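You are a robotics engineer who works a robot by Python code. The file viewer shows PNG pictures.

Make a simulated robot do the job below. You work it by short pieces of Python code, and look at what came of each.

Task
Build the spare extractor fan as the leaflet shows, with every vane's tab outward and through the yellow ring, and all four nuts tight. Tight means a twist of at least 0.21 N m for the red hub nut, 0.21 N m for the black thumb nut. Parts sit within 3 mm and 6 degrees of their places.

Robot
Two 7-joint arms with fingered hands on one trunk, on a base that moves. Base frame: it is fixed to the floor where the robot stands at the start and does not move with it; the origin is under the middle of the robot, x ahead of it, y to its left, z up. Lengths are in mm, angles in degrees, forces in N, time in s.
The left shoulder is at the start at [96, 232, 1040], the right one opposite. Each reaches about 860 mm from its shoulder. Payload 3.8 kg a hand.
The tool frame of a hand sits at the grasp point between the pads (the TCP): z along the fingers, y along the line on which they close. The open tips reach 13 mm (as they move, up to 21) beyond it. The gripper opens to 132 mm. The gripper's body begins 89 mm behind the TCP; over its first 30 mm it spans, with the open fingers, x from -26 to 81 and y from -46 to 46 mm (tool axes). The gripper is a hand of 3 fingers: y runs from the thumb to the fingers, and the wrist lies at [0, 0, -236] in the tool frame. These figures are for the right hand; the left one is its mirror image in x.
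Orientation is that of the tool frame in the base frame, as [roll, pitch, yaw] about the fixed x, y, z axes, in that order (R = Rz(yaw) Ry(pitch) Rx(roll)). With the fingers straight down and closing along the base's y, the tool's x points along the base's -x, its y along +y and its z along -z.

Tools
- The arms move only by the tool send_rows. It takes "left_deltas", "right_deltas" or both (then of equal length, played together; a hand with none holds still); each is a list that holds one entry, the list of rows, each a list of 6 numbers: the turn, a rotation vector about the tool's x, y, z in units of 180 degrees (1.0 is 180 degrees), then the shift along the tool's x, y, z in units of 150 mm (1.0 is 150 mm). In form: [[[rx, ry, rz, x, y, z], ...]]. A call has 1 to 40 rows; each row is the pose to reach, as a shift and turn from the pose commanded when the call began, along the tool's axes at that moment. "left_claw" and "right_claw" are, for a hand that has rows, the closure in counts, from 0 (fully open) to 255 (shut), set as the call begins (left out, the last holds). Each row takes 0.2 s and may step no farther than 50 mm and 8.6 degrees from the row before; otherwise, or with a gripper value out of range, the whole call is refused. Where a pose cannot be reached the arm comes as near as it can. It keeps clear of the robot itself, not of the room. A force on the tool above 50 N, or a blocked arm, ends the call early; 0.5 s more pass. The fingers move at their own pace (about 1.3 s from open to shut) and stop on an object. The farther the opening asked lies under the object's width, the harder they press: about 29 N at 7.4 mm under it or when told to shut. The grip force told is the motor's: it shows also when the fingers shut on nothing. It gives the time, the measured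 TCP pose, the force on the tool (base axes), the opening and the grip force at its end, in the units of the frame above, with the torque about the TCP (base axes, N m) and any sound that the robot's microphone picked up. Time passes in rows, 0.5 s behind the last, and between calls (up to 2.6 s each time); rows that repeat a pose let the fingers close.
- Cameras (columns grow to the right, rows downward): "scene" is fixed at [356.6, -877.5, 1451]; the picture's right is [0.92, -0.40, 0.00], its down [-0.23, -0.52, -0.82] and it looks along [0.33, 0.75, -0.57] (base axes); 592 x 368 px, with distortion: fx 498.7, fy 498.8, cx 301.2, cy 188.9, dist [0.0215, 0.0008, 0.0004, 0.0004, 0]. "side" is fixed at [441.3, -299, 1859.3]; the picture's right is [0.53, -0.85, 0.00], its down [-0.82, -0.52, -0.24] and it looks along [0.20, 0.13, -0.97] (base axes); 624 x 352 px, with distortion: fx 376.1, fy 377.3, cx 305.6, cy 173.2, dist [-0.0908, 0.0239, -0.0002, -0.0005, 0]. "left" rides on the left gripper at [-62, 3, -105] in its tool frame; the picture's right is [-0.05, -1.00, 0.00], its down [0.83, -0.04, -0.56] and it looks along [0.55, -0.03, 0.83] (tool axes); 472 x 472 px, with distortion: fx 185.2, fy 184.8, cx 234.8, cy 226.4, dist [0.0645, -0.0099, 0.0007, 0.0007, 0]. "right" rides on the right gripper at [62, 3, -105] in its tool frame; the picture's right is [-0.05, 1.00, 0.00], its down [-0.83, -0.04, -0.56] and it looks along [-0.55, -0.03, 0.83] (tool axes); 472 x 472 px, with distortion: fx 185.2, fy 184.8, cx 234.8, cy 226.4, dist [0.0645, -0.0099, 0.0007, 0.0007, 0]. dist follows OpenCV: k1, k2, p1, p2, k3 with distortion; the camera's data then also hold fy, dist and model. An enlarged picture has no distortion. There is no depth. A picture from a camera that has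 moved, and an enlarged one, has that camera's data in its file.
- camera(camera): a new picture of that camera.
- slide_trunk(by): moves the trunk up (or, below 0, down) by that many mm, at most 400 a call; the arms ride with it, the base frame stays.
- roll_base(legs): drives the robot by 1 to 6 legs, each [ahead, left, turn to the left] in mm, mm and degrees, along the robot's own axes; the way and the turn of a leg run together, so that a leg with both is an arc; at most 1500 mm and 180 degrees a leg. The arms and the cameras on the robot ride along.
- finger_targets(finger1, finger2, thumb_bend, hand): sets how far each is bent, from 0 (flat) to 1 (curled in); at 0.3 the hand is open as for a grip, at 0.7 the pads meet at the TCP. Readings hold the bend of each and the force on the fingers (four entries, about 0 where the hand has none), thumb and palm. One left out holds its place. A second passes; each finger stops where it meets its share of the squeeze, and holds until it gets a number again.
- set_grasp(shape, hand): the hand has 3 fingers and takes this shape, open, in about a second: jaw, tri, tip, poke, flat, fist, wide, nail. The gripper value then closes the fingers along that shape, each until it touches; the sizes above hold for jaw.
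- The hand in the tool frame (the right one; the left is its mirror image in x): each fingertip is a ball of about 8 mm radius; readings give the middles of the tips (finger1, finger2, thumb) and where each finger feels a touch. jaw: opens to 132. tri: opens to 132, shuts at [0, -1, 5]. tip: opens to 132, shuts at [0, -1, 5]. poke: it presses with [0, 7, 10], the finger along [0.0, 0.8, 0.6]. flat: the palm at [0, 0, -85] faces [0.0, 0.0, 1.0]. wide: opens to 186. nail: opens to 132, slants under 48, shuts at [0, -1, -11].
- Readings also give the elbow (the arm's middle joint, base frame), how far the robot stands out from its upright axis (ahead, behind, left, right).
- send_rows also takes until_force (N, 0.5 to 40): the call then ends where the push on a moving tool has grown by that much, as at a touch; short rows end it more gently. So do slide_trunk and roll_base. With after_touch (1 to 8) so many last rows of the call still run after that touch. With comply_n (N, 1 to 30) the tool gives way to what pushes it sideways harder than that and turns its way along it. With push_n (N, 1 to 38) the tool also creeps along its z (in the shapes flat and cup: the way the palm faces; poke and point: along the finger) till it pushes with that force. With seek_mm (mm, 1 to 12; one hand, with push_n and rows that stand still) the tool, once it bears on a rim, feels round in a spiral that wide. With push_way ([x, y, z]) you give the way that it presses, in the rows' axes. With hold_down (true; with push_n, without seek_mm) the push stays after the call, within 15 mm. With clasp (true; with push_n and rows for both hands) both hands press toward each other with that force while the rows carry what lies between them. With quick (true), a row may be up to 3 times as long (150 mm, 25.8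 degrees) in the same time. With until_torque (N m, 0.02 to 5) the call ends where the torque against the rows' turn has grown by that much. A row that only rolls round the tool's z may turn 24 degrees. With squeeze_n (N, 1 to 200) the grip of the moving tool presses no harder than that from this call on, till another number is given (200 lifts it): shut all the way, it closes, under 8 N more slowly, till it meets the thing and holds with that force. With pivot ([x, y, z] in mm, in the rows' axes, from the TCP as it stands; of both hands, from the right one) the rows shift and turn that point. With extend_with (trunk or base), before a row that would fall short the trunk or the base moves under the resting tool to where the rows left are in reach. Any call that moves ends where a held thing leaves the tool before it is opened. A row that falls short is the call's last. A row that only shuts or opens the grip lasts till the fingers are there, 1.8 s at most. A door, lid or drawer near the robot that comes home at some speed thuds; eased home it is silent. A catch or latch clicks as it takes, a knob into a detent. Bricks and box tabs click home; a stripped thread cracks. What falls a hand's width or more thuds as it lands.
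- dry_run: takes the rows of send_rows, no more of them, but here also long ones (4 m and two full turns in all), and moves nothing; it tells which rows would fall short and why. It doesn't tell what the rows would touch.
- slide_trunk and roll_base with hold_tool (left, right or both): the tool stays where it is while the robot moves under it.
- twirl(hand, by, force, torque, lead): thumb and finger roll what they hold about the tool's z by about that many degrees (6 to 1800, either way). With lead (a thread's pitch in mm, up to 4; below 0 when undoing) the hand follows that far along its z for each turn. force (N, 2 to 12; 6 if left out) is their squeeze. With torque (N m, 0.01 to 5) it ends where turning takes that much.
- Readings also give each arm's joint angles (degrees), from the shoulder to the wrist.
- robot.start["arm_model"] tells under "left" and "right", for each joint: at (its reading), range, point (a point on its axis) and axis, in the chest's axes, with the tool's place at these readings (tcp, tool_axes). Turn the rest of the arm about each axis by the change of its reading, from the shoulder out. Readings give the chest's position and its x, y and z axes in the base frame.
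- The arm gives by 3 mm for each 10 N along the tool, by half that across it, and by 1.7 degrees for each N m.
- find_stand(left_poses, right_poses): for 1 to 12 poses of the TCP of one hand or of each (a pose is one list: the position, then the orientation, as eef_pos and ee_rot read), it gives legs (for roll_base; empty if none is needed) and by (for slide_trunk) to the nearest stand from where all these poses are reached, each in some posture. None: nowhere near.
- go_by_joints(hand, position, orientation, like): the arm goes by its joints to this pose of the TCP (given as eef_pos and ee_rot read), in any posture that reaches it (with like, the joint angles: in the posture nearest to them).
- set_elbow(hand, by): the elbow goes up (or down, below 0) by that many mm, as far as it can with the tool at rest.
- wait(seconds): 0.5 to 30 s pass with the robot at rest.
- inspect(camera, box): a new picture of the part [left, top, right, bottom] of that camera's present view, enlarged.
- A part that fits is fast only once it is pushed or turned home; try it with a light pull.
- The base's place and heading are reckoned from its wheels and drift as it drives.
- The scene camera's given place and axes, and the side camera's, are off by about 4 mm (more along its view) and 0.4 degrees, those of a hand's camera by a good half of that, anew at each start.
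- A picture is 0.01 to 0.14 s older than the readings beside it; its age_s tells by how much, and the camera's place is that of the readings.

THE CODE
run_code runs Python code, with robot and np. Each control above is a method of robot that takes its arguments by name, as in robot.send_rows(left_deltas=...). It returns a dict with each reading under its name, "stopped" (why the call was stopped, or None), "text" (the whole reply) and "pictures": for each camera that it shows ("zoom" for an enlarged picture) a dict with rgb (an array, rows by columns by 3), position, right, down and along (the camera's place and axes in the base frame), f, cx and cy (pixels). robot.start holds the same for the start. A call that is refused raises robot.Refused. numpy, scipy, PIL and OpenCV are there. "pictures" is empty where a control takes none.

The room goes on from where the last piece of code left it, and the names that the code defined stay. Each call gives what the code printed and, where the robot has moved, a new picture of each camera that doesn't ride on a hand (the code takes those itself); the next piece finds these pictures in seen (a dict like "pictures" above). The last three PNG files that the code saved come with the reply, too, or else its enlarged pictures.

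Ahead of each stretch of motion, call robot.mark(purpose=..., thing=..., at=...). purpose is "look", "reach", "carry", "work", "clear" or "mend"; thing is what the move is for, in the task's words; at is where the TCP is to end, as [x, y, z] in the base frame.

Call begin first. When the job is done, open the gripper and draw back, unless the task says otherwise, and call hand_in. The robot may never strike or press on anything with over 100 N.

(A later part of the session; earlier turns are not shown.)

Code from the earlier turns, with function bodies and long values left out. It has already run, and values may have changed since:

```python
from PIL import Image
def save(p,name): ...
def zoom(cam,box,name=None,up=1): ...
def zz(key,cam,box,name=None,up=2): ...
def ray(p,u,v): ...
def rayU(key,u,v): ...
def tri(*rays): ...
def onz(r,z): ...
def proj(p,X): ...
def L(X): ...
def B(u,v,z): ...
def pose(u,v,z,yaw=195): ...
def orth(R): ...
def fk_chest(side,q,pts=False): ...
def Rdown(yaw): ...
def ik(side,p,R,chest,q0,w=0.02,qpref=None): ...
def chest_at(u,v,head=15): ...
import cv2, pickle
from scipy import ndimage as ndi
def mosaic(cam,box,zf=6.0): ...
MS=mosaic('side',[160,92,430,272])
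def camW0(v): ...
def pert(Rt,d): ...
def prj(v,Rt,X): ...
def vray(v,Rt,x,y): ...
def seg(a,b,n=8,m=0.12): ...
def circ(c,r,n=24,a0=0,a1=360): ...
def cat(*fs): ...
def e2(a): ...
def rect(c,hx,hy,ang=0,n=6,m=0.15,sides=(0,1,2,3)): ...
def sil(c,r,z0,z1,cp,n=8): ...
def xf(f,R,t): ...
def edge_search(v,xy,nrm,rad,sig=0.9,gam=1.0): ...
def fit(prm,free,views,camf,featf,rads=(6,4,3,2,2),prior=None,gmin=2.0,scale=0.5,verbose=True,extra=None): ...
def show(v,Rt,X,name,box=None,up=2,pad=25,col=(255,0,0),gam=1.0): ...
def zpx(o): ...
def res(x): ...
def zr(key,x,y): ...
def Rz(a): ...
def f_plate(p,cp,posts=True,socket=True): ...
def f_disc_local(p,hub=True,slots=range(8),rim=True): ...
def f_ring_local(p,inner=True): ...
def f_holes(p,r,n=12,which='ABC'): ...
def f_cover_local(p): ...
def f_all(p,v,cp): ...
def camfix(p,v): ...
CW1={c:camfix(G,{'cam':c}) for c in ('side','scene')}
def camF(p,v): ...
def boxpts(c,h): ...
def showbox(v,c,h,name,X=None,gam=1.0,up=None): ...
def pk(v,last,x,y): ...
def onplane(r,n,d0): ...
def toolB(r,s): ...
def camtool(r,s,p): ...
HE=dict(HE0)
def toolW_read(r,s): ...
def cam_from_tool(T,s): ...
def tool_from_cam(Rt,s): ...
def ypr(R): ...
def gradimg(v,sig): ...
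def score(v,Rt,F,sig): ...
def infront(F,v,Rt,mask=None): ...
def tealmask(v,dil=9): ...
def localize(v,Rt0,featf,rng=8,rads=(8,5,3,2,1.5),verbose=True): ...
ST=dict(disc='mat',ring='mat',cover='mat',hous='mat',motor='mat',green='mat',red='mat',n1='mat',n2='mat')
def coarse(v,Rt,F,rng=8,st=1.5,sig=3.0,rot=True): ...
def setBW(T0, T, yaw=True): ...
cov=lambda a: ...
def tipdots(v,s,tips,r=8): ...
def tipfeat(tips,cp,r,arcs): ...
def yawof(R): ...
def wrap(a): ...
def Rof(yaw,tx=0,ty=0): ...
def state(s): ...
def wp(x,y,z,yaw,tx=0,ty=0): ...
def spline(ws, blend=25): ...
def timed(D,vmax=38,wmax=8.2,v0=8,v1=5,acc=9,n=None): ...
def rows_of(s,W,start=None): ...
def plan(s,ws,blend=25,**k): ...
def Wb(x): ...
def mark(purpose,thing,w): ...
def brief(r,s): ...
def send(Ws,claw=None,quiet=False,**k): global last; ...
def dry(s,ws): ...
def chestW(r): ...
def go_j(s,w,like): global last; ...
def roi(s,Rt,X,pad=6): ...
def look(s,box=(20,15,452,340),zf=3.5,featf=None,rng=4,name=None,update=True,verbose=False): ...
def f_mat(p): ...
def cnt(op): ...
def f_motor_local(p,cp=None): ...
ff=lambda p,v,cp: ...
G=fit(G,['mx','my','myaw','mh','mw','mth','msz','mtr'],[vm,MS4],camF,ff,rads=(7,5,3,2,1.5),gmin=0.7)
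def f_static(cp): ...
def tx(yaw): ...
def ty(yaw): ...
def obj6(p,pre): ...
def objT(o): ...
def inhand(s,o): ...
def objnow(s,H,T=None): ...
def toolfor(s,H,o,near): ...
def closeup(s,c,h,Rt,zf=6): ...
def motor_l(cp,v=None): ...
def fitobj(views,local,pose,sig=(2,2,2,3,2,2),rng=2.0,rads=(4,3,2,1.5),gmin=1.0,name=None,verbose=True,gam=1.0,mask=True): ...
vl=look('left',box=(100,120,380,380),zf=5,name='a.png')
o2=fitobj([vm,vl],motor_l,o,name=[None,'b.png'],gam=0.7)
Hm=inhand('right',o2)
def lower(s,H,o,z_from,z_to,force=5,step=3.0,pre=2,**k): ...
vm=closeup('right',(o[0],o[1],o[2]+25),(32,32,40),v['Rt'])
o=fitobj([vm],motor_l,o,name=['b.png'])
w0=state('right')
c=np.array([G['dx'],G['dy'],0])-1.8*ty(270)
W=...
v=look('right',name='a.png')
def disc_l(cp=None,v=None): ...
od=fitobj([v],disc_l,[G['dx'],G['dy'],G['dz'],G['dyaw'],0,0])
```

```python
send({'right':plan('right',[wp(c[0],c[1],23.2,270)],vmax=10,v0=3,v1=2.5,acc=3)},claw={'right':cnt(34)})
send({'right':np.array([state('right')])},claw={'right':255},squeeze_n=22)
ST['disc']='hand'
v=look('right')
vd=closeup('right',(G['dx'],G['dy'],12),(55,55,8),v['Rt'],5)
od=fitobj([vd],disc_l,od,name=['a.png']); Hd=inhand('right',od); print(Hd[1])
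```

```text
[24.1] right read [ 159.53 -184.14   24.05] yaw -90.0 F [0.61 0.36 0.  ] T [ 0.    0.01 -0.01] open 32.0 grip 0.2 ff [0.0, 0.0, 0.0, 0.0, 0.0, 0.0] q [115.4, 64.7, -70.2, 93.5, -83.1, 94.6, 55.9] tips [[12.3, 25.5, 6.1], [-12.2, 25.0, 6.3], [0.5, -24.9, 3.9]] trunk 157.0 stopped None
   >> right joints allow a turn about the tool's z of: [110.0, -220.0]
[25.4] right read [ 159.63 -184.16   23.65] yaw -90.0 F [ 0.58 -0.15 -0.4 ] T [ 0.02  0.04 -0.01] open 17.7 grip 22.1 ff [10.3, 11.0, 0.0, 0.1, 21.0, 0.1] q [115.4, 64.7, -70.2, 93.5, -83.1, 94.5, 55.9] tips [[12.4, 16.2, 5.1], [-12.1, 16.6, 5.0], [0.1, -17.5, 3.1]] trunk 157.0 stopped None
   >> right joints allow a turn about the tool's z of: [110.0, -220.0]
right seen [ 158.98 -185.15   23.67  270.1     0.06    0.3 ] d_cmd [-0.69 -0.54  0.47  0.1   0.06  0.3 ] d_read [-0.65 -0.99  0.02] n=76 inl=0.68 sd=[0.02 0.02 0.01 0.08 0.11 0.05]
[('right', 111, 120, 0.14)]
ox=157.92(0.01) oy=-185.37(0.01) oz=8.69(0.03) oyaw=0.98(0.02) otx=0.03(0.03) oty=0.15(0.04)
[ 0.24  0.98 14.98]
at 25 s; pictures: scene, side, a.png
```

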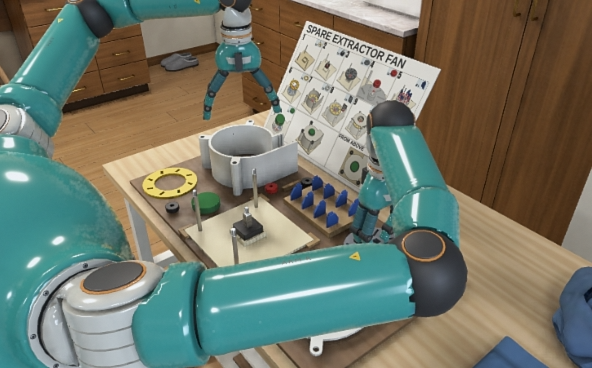

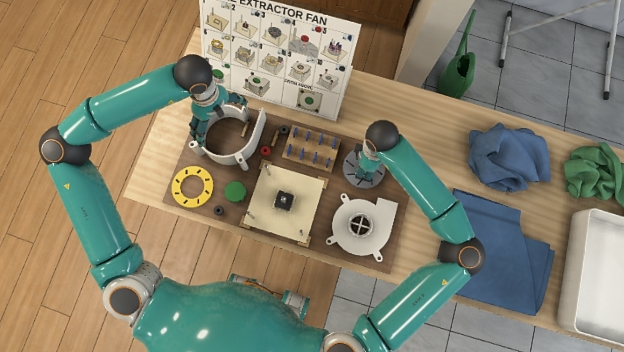

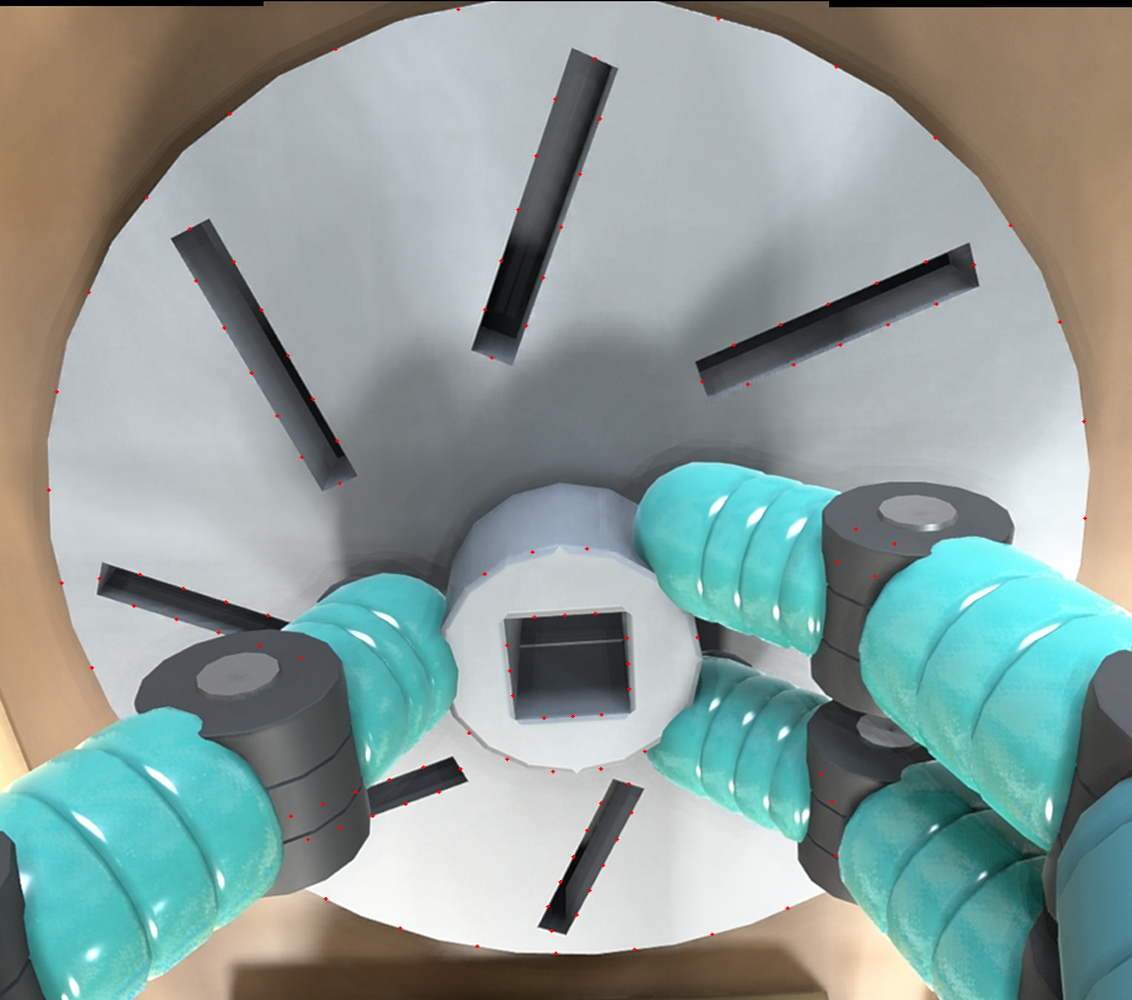

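```python
def fixedview(cam,c,h):
    v=mosaic(cam,roi(cam,CW1[cam],boxpts(c,h),0),6); v['Rt']=CW1[cam]; return v
vc=fixedview('scene',(0,0,30),(30,30,35)); vs=fixedview('side',(0,0,30),(30,30,35)); vl2=closeup('left',(0,0,30),(30,30,35),vl['Rt'])
def motor_top(cp,v=None): return cat(rect([0,0,21.8],22,22,0,10,0.15),circ([0,0,63.7],2.95,12),rect([0,0,48.9],6,6,0,4,0.2))
om=fitobj([vc,vs,vl2],motor_top,[0.3,-0.2,0.2,90,0,0],sig=(1,1,1,1,.2,.2),rng=0.8); print(om)
w0=state('right'); wt=toolfor('right',Hd,[om[0],om[1],83,om[3]-90,0,0],270); print(wt)
mark('carry','grey disc',wt-[0,0,47,0,0,0])
send({'right':plan('right',[np.r_[w0[:2],104,w0[3:]],np.r_[wt[:2],104,wt[3:]],wt],blend=[30,20],vmax=32,v0=5,v1=3)})
v=look('right',name='a.png')
o=objnow('right',Hd); vd=closeup('right',o[:3]+[0,0,4],(55,55,8),v['Rt'],5); vl2=closeup('left',o[:3]+[0,0,-10],(55,55,25),vl['Rt'])
o=fitobj([vd,vl2],disc_l,o,name=['b.png','c.png']); Hd=inhand('right',o); print(o,Hd[1])
```

```text
[('scene', 65, 68, 0.39), ('side', 66, 68, 0.13), ('left', 63, 68, 0.41)]
ox=0.50(0.05) oy=-0.27(0.05) oz=0.48(0.03) oyaw=90.07(0.15) otx=0.09(0.07) oty=-0.02(0.06)
[ 0.5  -0.27  0.48 90.07  0.09 -0.02]
[  1.52  -0.06  97.98 269.19   0.04   0.15]
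[28.4] right read [ 0.94  0.48 98.75] yaw -90.9 F [ 0.2   0.36 -1.4 ] T [0.01 0.03 0.02] open 17.5 grip 22.3 ff [10.2, 11.3, 0.0, 0.0, 20.2, 0.0] q [132.1, 45.0, -67.9, 108.9, -71.0, 97.2, 96.9] tips [[12.4, 16.2, 5.1], [-11.8, 17.7, 5.5], [0.1, -17.5, 3.1]] trunk 157.0 stopped None
   >> right joints allow a turn about the tool's z of: [80.0, -270.0]
right seen [  0.86   1.3   98.17 269.11  -0.07   0.24] d_cmd [-0.66  1.36  0.2  -0.08 -0.11  0.09] d_read [-0.08  0.82 -0.57] n=360 inl=0.67 sd=[0.01 0.01 0.01 0.07 0.04 0.04]
[('right', 113, 121, 0.15), ('left', 119, 132, 0.15)]
ox=-0.15(0.01) oy=1.20(0.01) oz=83.07(0.02) oyaw=0.62(0.02) otx=-0.46(0.03) oty=-0.59(0.03)
[-0.15  1.2  83.07  0.62 -0.46 -0.59] [ 0.1   0.95 15.11]
at 28 s; pictures: scene, side, a.png, b.png, c.png
```

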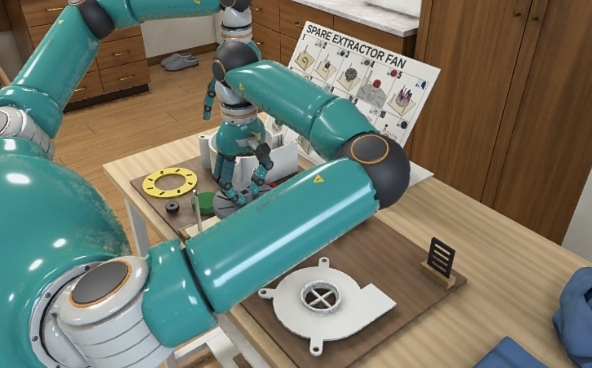

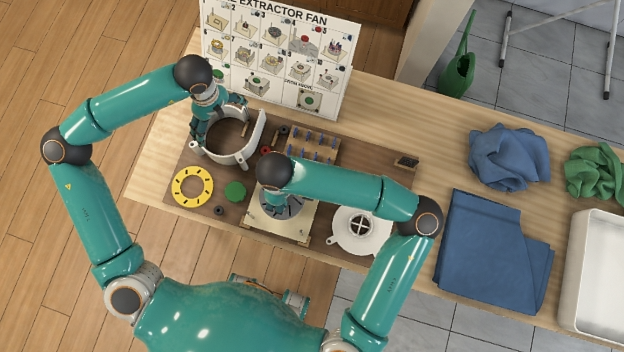

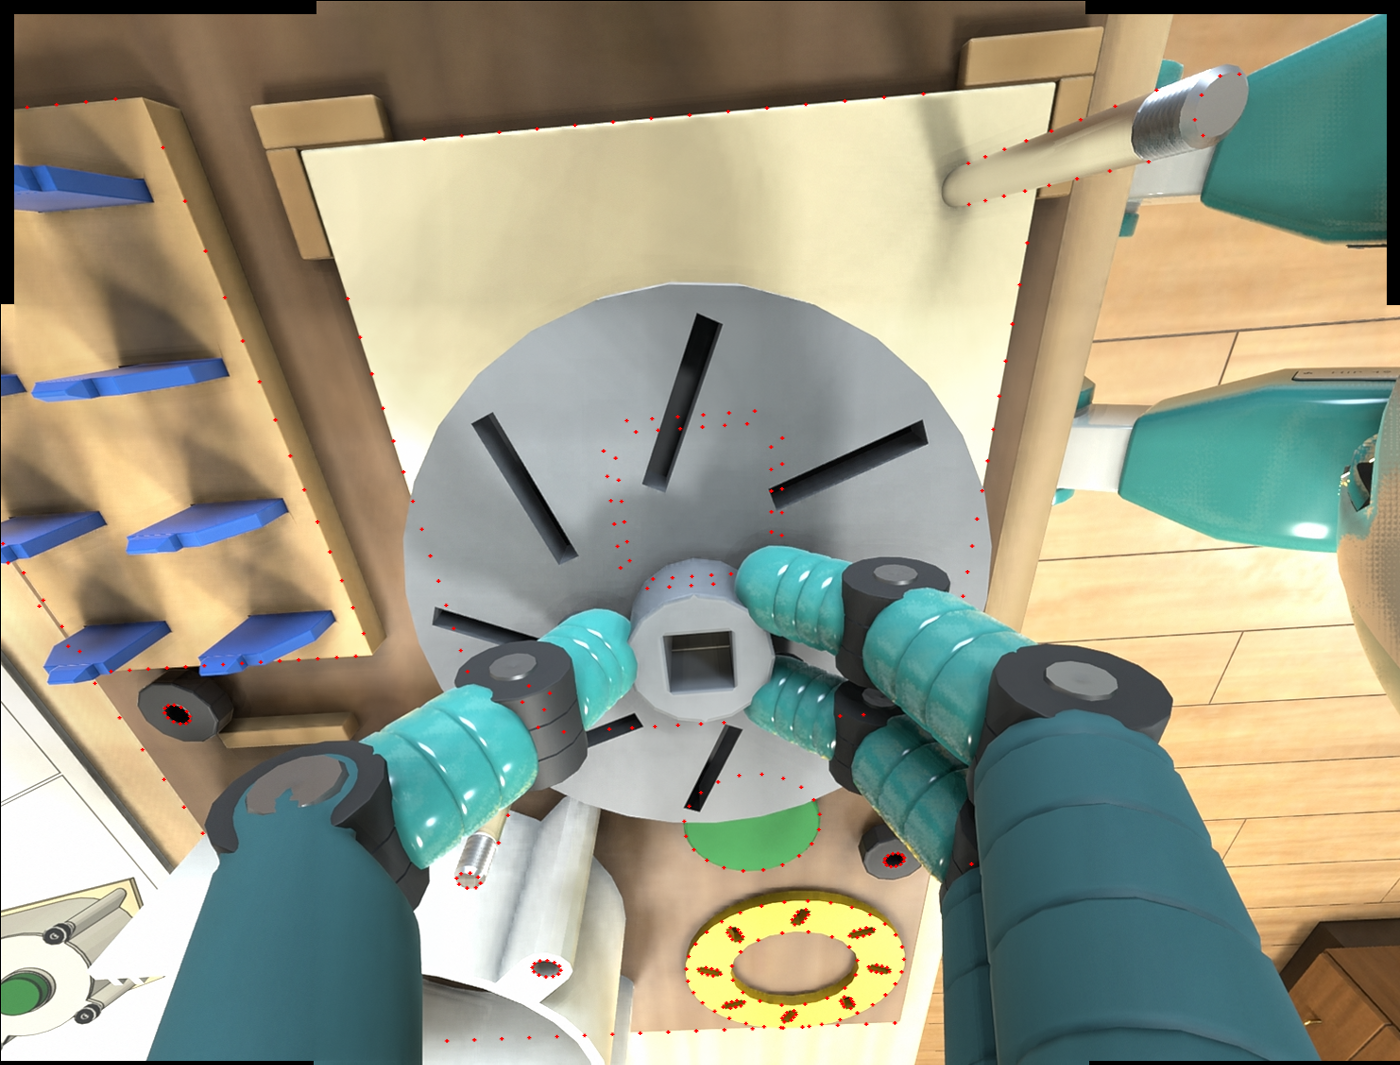

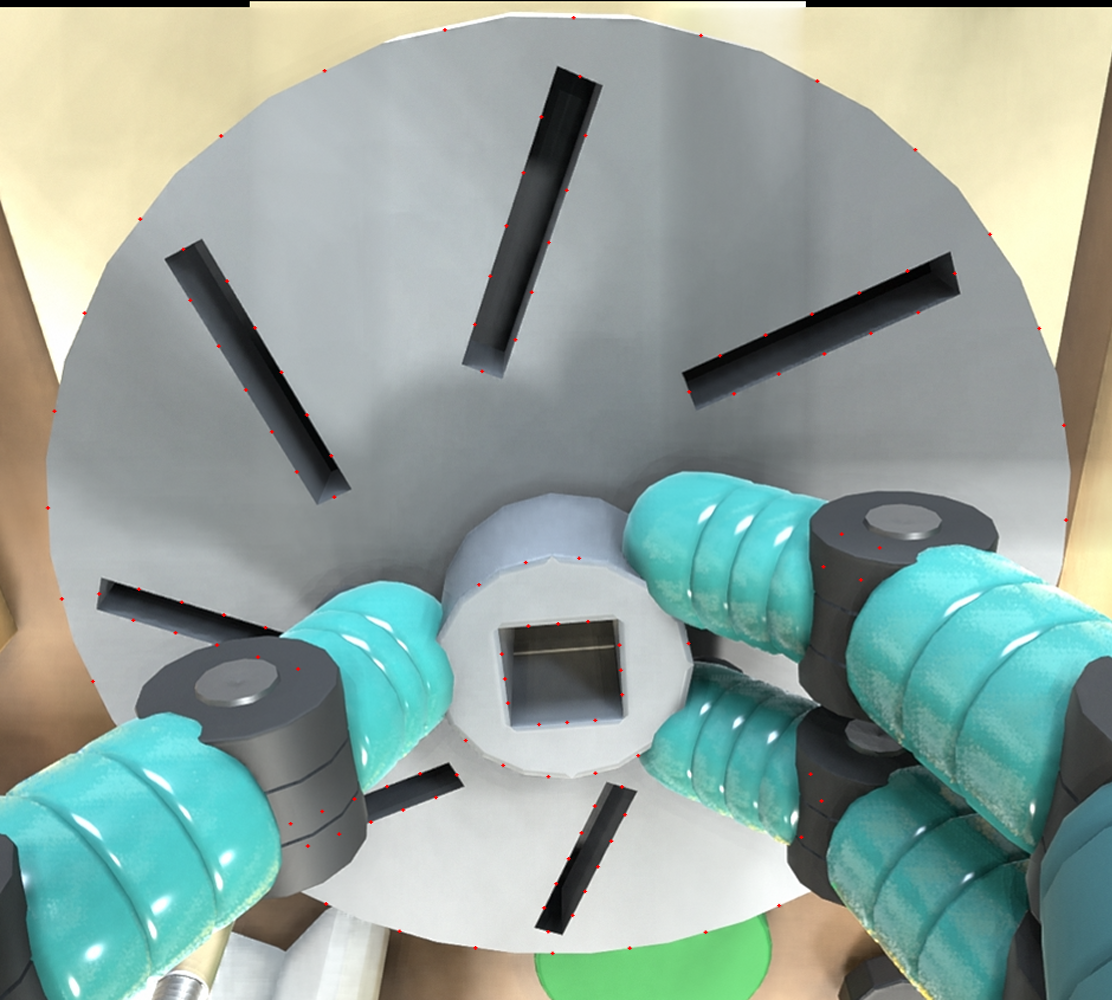

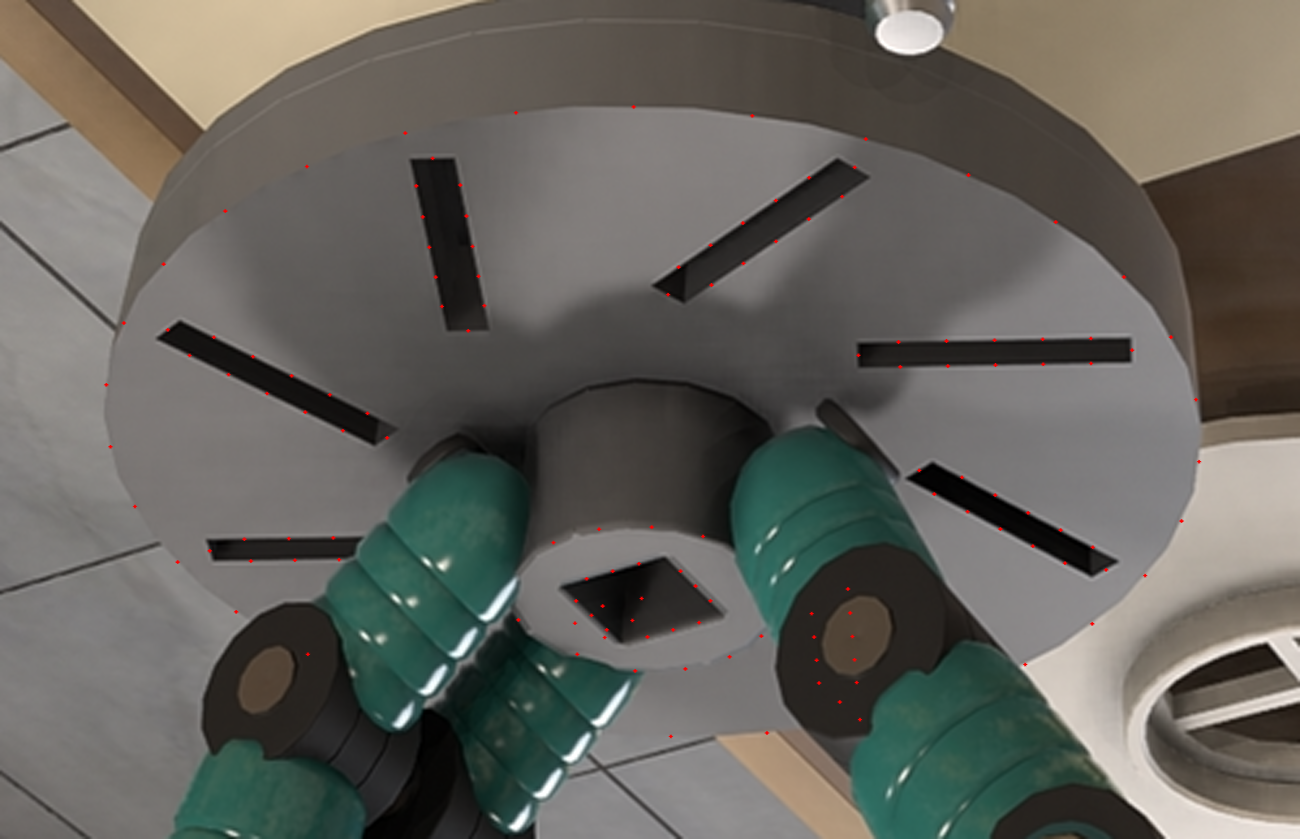

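```python
lower('right',Hd,[om[0],om[1],0,om[3]-90,0,0],80,34.5,force=6,step=4.0)
ST['disc']='on?'
v=look('right',featf=lambda cp:cat(f_static(cp)))
o=objnow('right',Hd); print(o); vd=closeup('right',o[:3]+[0,0,4],(55,55,8),v['Rt'],5); vl2=closeup('left',o[:3]+[0,0,-10],(55,55,25),vl['Rt'])
o=fitobj([vd,vl2],disc_l,o,name=['b.png','c.png'])
```

```text
[31.6] right read [ 1.97 -1.13 50.75] yaw -91.3 F [ 0.08 -1.26  3.2 ] T [-0.06  0.04 -0.01] open 17.5 grip 21.7 ff [11.0, 12.3, 0.1, 0.0, 21.2, 0.0] q [127.3, 45.0, -70.4, 111.9, -76.1, 93.3, 98.0] tips [[12.4, 16.2, 5.1], [-11.8, 17.7, 5.5], [0.1, -17.5, 3.1]] trunk 157.0 stopped None
   >> right joints allow a turn about the tool's z of: [80.0, -270.0]
right seen [  1.87  -0.26  51.08 268.63   0.33   0.53] d_cmd [ 0.2   0.04  1.49  0.07 -0.07 -0.29] d_read [-0.1   0.87  0.34] n=251 inl=0.75 sd=[0.01 0.01 0.01 0.06 0.04 0.04]
[ 0.78 -0.25 35.99  0.14 -0.06 -0.3 ]
[('right', 103, 122, 0.42), ('left', 119, 132, 0.44)]
ox=0.77(0.02) oy=-0.08(0.01) oz=36.01(0.02) oyaw=0.38(0.02) otx=0.01(0.03) oty=-0.15(0.04)
at 32 s; pictures: scene, side, b.png, c.png
```

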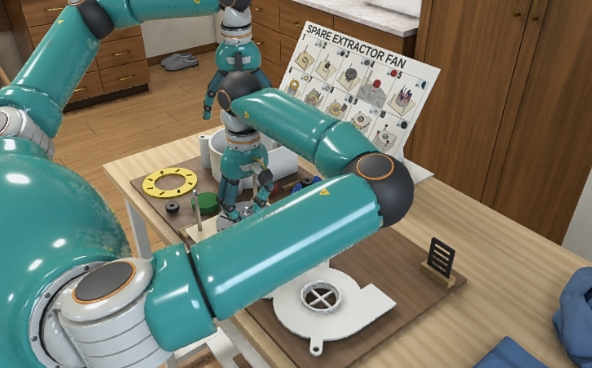

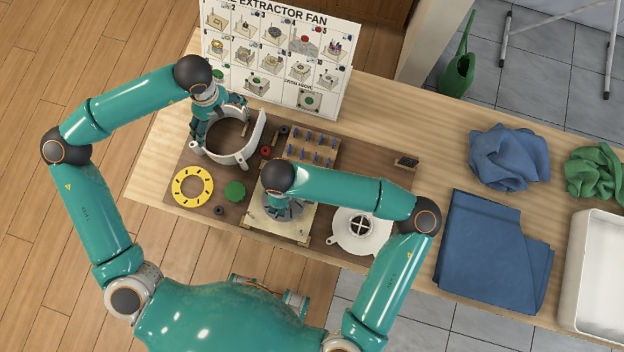

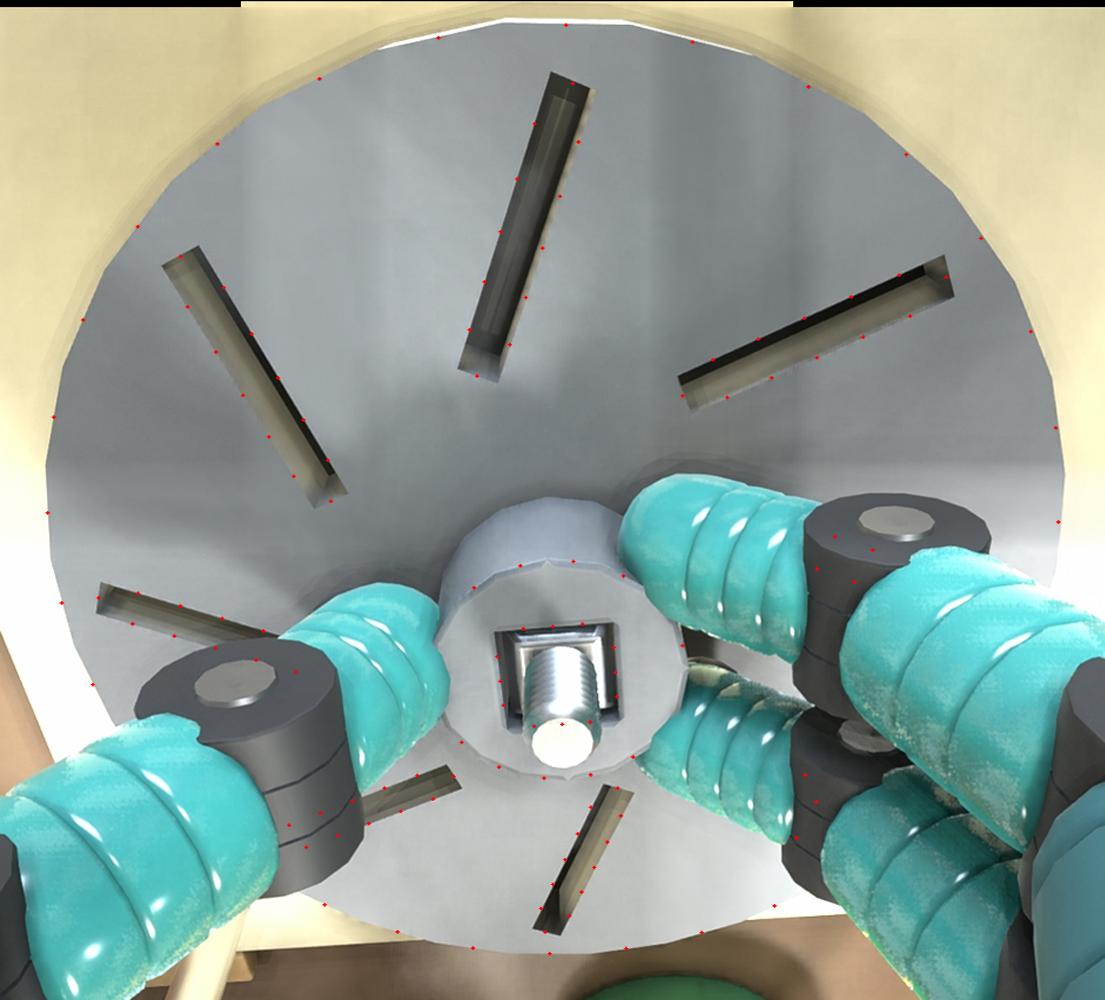

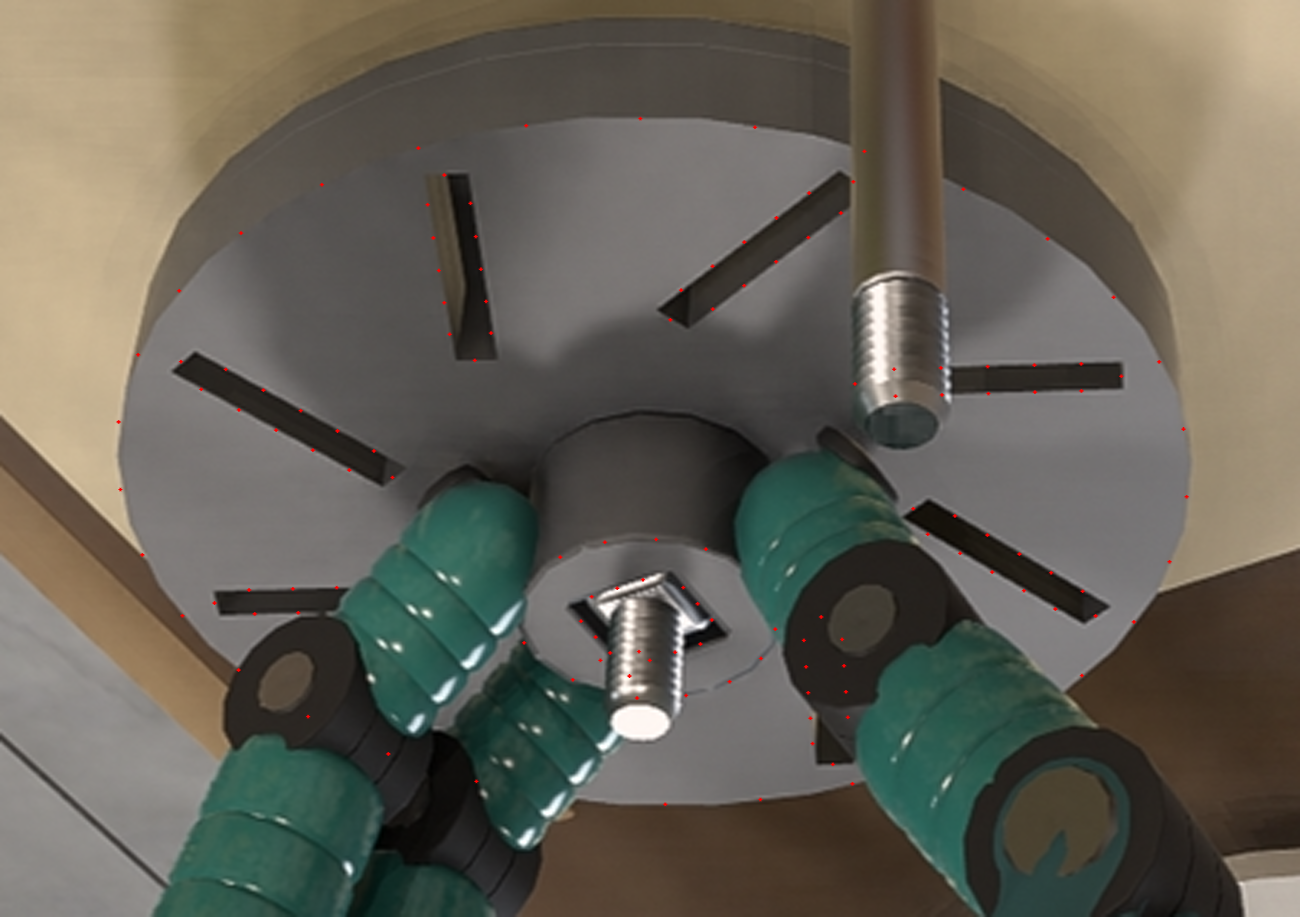

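```python
ST['disc']='on'; G.update(dx=o[0],dy=o[1],dz=o[2],dyaw=o[3])
w0=state('right'); cr=np.array([G['redx'],G['redy'],0])-1.5*ty(266)
mark('reach','red hub nut',[cr[0],cr[1],10])
WR=np.vstack([[w0]*2,plan('right',[np.r_[w0[:2],120,w0[3:]],wp(150,-290,105,297)],blend=45,vmax=38,v0=6,v1=5)])
w1=state('left'); WL=np.vstack([[w1]*5,plan('left',[wp(cr[0],cr[1],140,266),wp(cr[0],cr[1],105,266)],blend=30,vmax=22,v0=4,v1=4,acc=5)])
send({'right':WR,'left':WL},claw={'right':0,'left':cnt(40)})
v=look('left',name='a.png')
vr=look('right',box=(100,120,380,380),zf=5,name='b.png')
```

```text
[37.6] right read [ 149.89 -291.6   102.15] yaw -63.2 F [ 0.17  0.26 -0.6 ] T [0.01 0.02 0.  ] open 131.4 grip 0.1 ff [0.0, 0.0, 0.1, 0.0, 0.1, 0.0] q [116.9, 77.8, -62.4, 90.6, -78.9, 105.0, 16.0] tips [[12.6, 74.6, 5.4], [-12.6, 72.4, 5.6], [-0.3, -76.2, 4.0]] trunk 160.0 stopped None
   >> left joints allow a turn about the tool's z of: [230.0, -130.0] | right joints allow a turn about the tool's z of: [150.0, -190.0]
[37.6] left read [123.69  94.96 103.95] yaw -94.3 F [0.03 0.92 0.4 ] T [0.03 0.02 0.01] open 40.8 grip 0.1 ff [0.0, 0.0, 0.1, 0.0, 0.1, 0.1] q [141.8, 58.1, -90.6, 92.9, -65.6, 89.3, 58.6] tips [[-12.5, 27.9, 4.7], [12.5, 27.9, 4.7], [0.2, -29.8, 4.0]] trunk 160.0 stopped None
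   >> left joints allow a turn about the tool's z of: [230.0, -130.0] | right joints allow a turn about the tool's z of: [150.0, -190.0]
left seen [122.98  94.94 105.15 265.73  -0.12   0.02] d_cmd [-0.97 -0.71  0.15 -0.27 -0.12  0.02] d_read [-0.71 -0.01  1.2 ] n=328 inl=0.64 sd=[0.01 0.02 0.01 0.09 0.05 0.05]
right seen [ 150.   -291.62  102.19  296.8     0.36    0.06] d_cmd [-0.   -1.62 -2.81 -0.2   0.36  0.06] d_read [ 0.11 -0.02  0.05] n=562 inl=0.62 sd=[0.01 0.01 0.01 0.08 0.04 0.06]
at 38 s; pictures: scene, side, a.png, b.png
```

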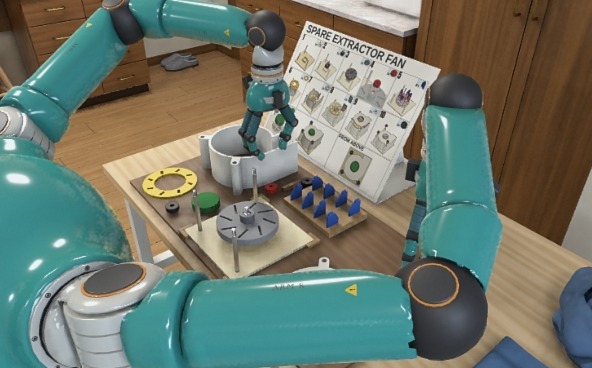

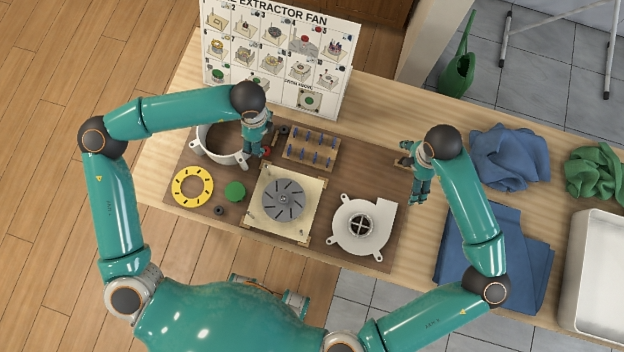

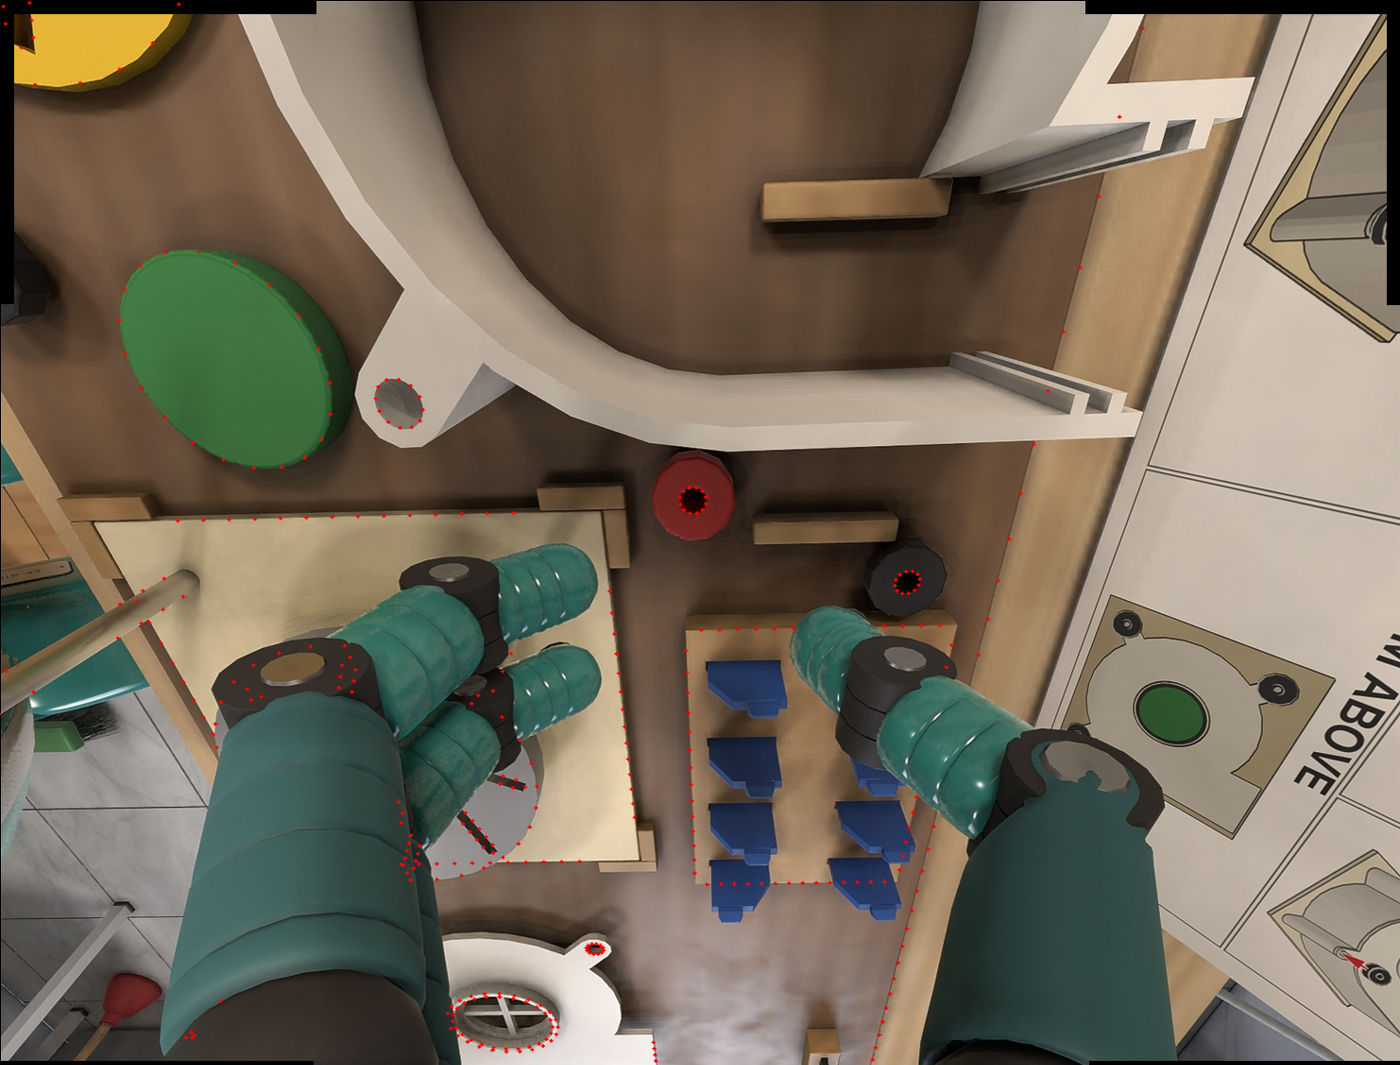

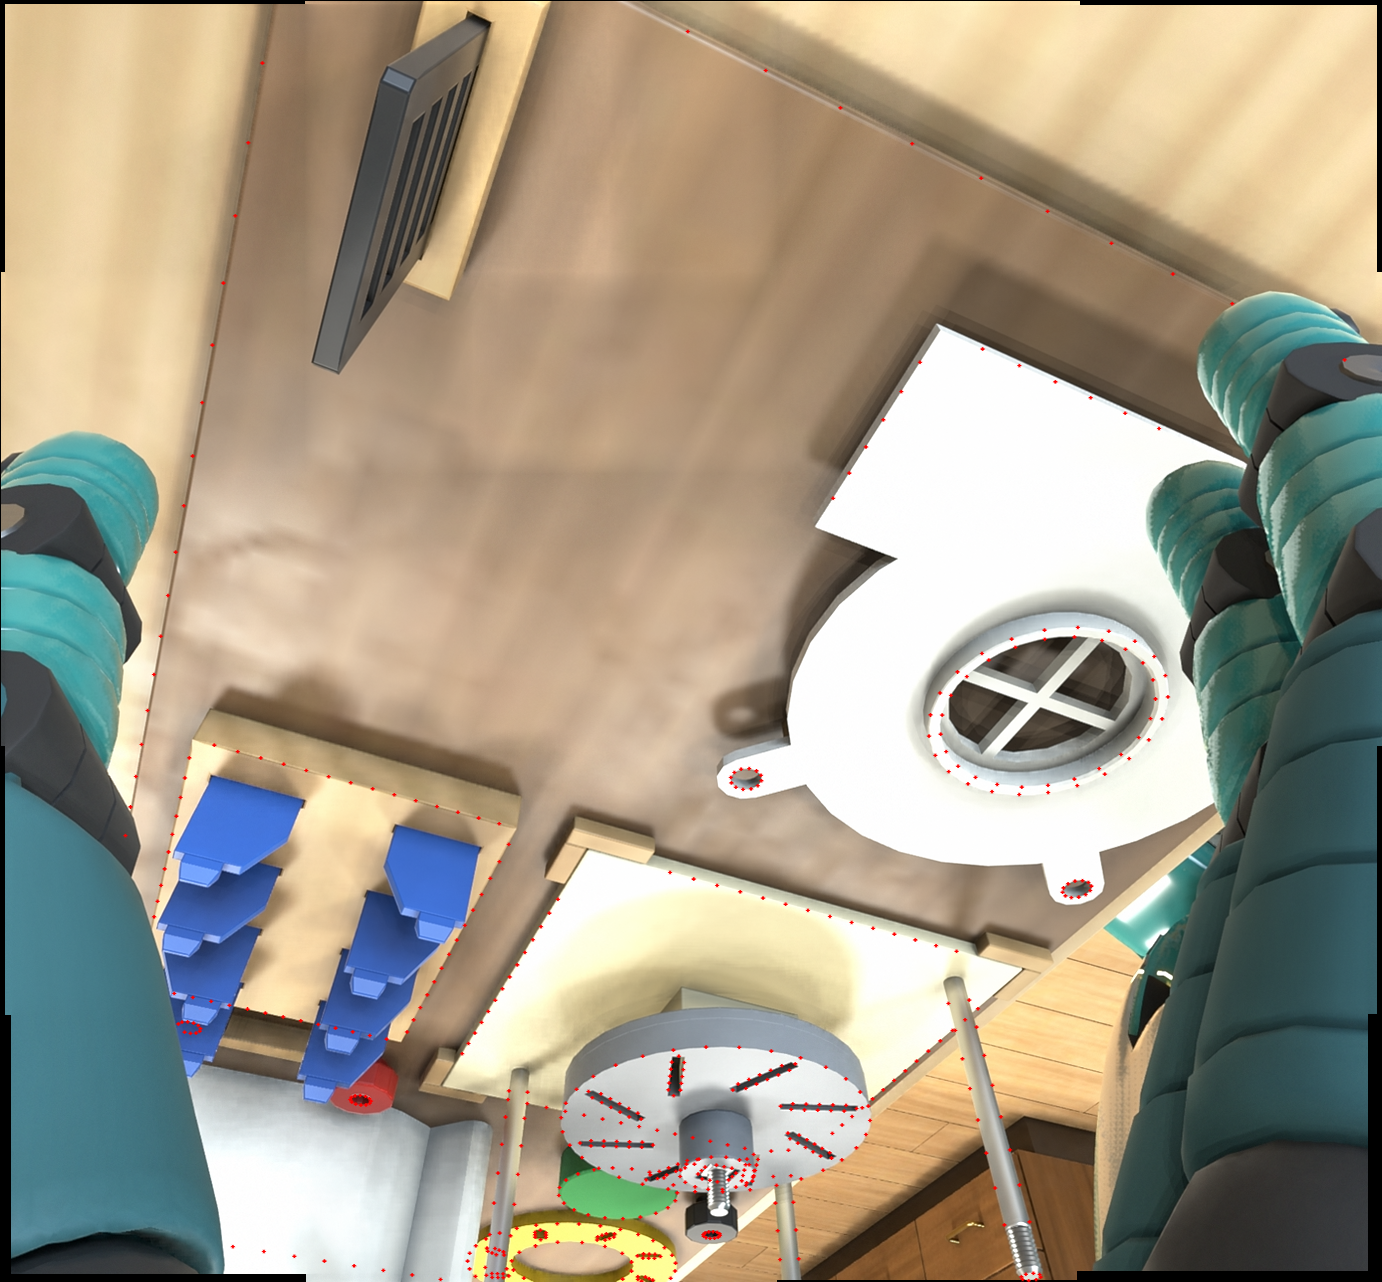

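```python
vv=mosaic('right',(20,15,452,340),3.5)
def caps(v,s,pxs):
    up=min(1.0,1400/v['img'].shape[1]); sg=1 if s=='right' else -1
    return [onplane(vray(v,HE[s],(px[0]+.5)/up-.5,(px[1]+.5)/up-.5),[1,0,0],sg*x)[1:] for px,x in zip(pxs,(21.7,23.3,10.2,12.3))]
print('jaw39',caps(vv,'right',[(960,574),(1152,688),(458,671),(235,803)]))
print('jaw17',caps(vv,'right',[(895,574),(1081,680),(513,666),(295,785)]))
print('tip41',caps(v,'left',[(449,571),(293,668),(905,657),(1085,765)]))
up=min(1.0,1400/v['img'].shape[1]); pl_=lambda x,y:vray(v,v['Rt'],(x+.5)/up-.5,(y+.5)/up-.5)
print('block',[onz(pl_(*q),0.5) for q in [(540,497),(624,494),(629,567),(608,568)]], tri(pl_(629,567),zr('cb',698,222)))
print('strip',[onz(pl_(*q),4.4) for q in [(755,525),(897,521),(897,540),(755,544)]])
print('outlet',[onz(pl_(*q),72.4) for q in [(1137,436),(1143,410),(1107,412),(1088,414),(1069,415),(1124,411),(725,450),(1254,78),(1242,116),(1203,147),(1179,149),(1161,150),(1143,152),(1052,126)]])
# housing outline from the first side picture
Hh=lambda X:Rz(-G['hyaw'])@(X-[G['hx'],G['hy'],G['hz']])
print([Hh(onz(pl_(*q),72.4))[:2] for q in [(1137,436),(1143,410),(1107,412),(1088,414),(1069,415),(1124,411),(725,450),(1254,78),(1242,116),(1203,147),(1179,149),(1161,150),(1143,152),(1052,126)]])
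g=cv2.cvtColor(MS['img'].astype(np.uint8),cv2.COLOR_RGB2GRAY).astype(np.float32)
def polar(v,Rt,c,yaw,z,r0=50,r1=100):
    an=np.arange(0,360,0.5); rr=np.arange(r0,r1,0.1)
    X=np.array([c[0],c[1],z])+rr[:,None,None]*np.stack([np.cos(np.radians(an+yaw)),np.sin(np.radians(an+yaw)),0*an],-1)[None]
    xy=prj(v,Rt,X).astype(np.float32); return cv2.remap(v['img'],xy[...,0],xy[...,1],cv2.INTER_LINEAR)
pc_=polar(MS,CW1['side'],(G['cx'],G['cy']),G['cyaw'],G['cz'])
gg=-ndi.gaussian_filter1d(pc_.mean(2),3,axis=0,order=1); COVR=50+0.1*gg.argmax(0)
print([(a,round(COVR[a*2],1)) for a in range(0,360,10)])
Image.fromarray(np.vstack([pc_,polar(MS,CW1['side'],(G['hx'],G['hy']),G['hyaw'],G['hz'])]).astype(np.uint8)).save('a.png')
```

```text
jaw39 [array([ 40.48, -14.97]), array([ 48.06, -48.02]), array([-36.52, -17.01]), array([-52.3 , -47.71])]
jaw17 [array([ 31.31, -13.87]), array([ 41.98, -46.04]), array([-27.95, -16.24]), array([-46.68, -44.98])]
tip41 [array([ 40.54, -16.26]), array([ 47.6 , -49.28]), array([-36.73, -17.68]), array([-52.05, -47.9 ])]
block [array([69.8 , 95.33,  0.5 ]), array([98.81, 95.68,  0.5 ]), array([98.29, 68.96,  0.5 ]), array([90.54, 68.75,  0.5 ])] (array([97.84, 68.3 , -1.37]), [0.24, 0.24])
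strip [array([143.76,  85.07,   4.4 ]), array([192.79,  85.34,   4.4 ]), array([193.83,  78.49,   4.4 ]), array([143.95,  78.19,   4.4 ])]
outlet [array([220.69, 126.93,  72.4 ]), array([220.05, 132.21,  72.4 ]), array([212.5 , 131.99,  72.4 ]), array([208.56, 131.68,  72.4 ]), array([204.55, 131.58,  72.4 ]), array([216.06, 132.11,  72.4 ]), array([130.82, 126.09,  72.4 ]), array([219.48, 183.94,  72.4 ]), array([219.65, 179.17,  72.4 ]), array([214.67, 175.22,  72.4 ]), array([210.57, 175.04,  72.4 ]), array([207.46, 174.98,  72.4 ]), array([204.39, 174.78,  72.4 ]), array([187.36, 178.63,  72.4 ])]
[array([ 88.95, -84.02]), array([ 88.37, -78.73]), array([ 80.81, -78.87]), array([ 76.87, -79.13]), array([ 72.86, -79.19]), array([ 84.38, -78.79]), array([ -0.92, -83.84]), array([ 88.39, -27.  ]), array([ 88.51, -31.77]), array([ 83.48, -35.67]), array([ 79.37, -35.8 ]), array([ 76.26, -35.82]), array([ 73.19, -35.99]), array([ 56.21, -31.95])]
[(0, np.float64(70.4)), (10, np.float64(70.9)), (20, np.float64(71.5)), (30, np.float64(72.2)), (40, np.float64(90.2)), (50, np.float64(94.9)), (60, np.float64(73.2)), (70, np.float64(73.8)), (80, np.float64(74.4)), (90, np.float64(75.2)), (100, np.float64(75.6)), (110, np.float64(75.9)), (120, np.float64(76.5)), (130, np.float64(98.3)), (140, np.float64(86.6)), (150, np.float64(78.4)), (160, np.float64(78.6)), (170, np.float64(78.8)), (180, np.float64(79.1)), (190, np.float64(79.6)), (200, np.float64(80.2)), (210, np.float64(80.9)), (220, np.float64(93.1)), (230, np.float64(95.5)), (240, np.float64(82.2)), (250, np.float64(82.7)), (260, np.float64(83.4)), (270, np.float64(84.2)), (280, np.float64(85.4)), (290, np.float64(89.5)), (300, np.float64(97.1)), (310, np.float64(83.9)), (320, np.float64(58.4)), (330, np.float64(57.3)), (340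, np.float64(69.5)), (350, np.float64(69.9))]
at 38 s; pictures: a.png
```

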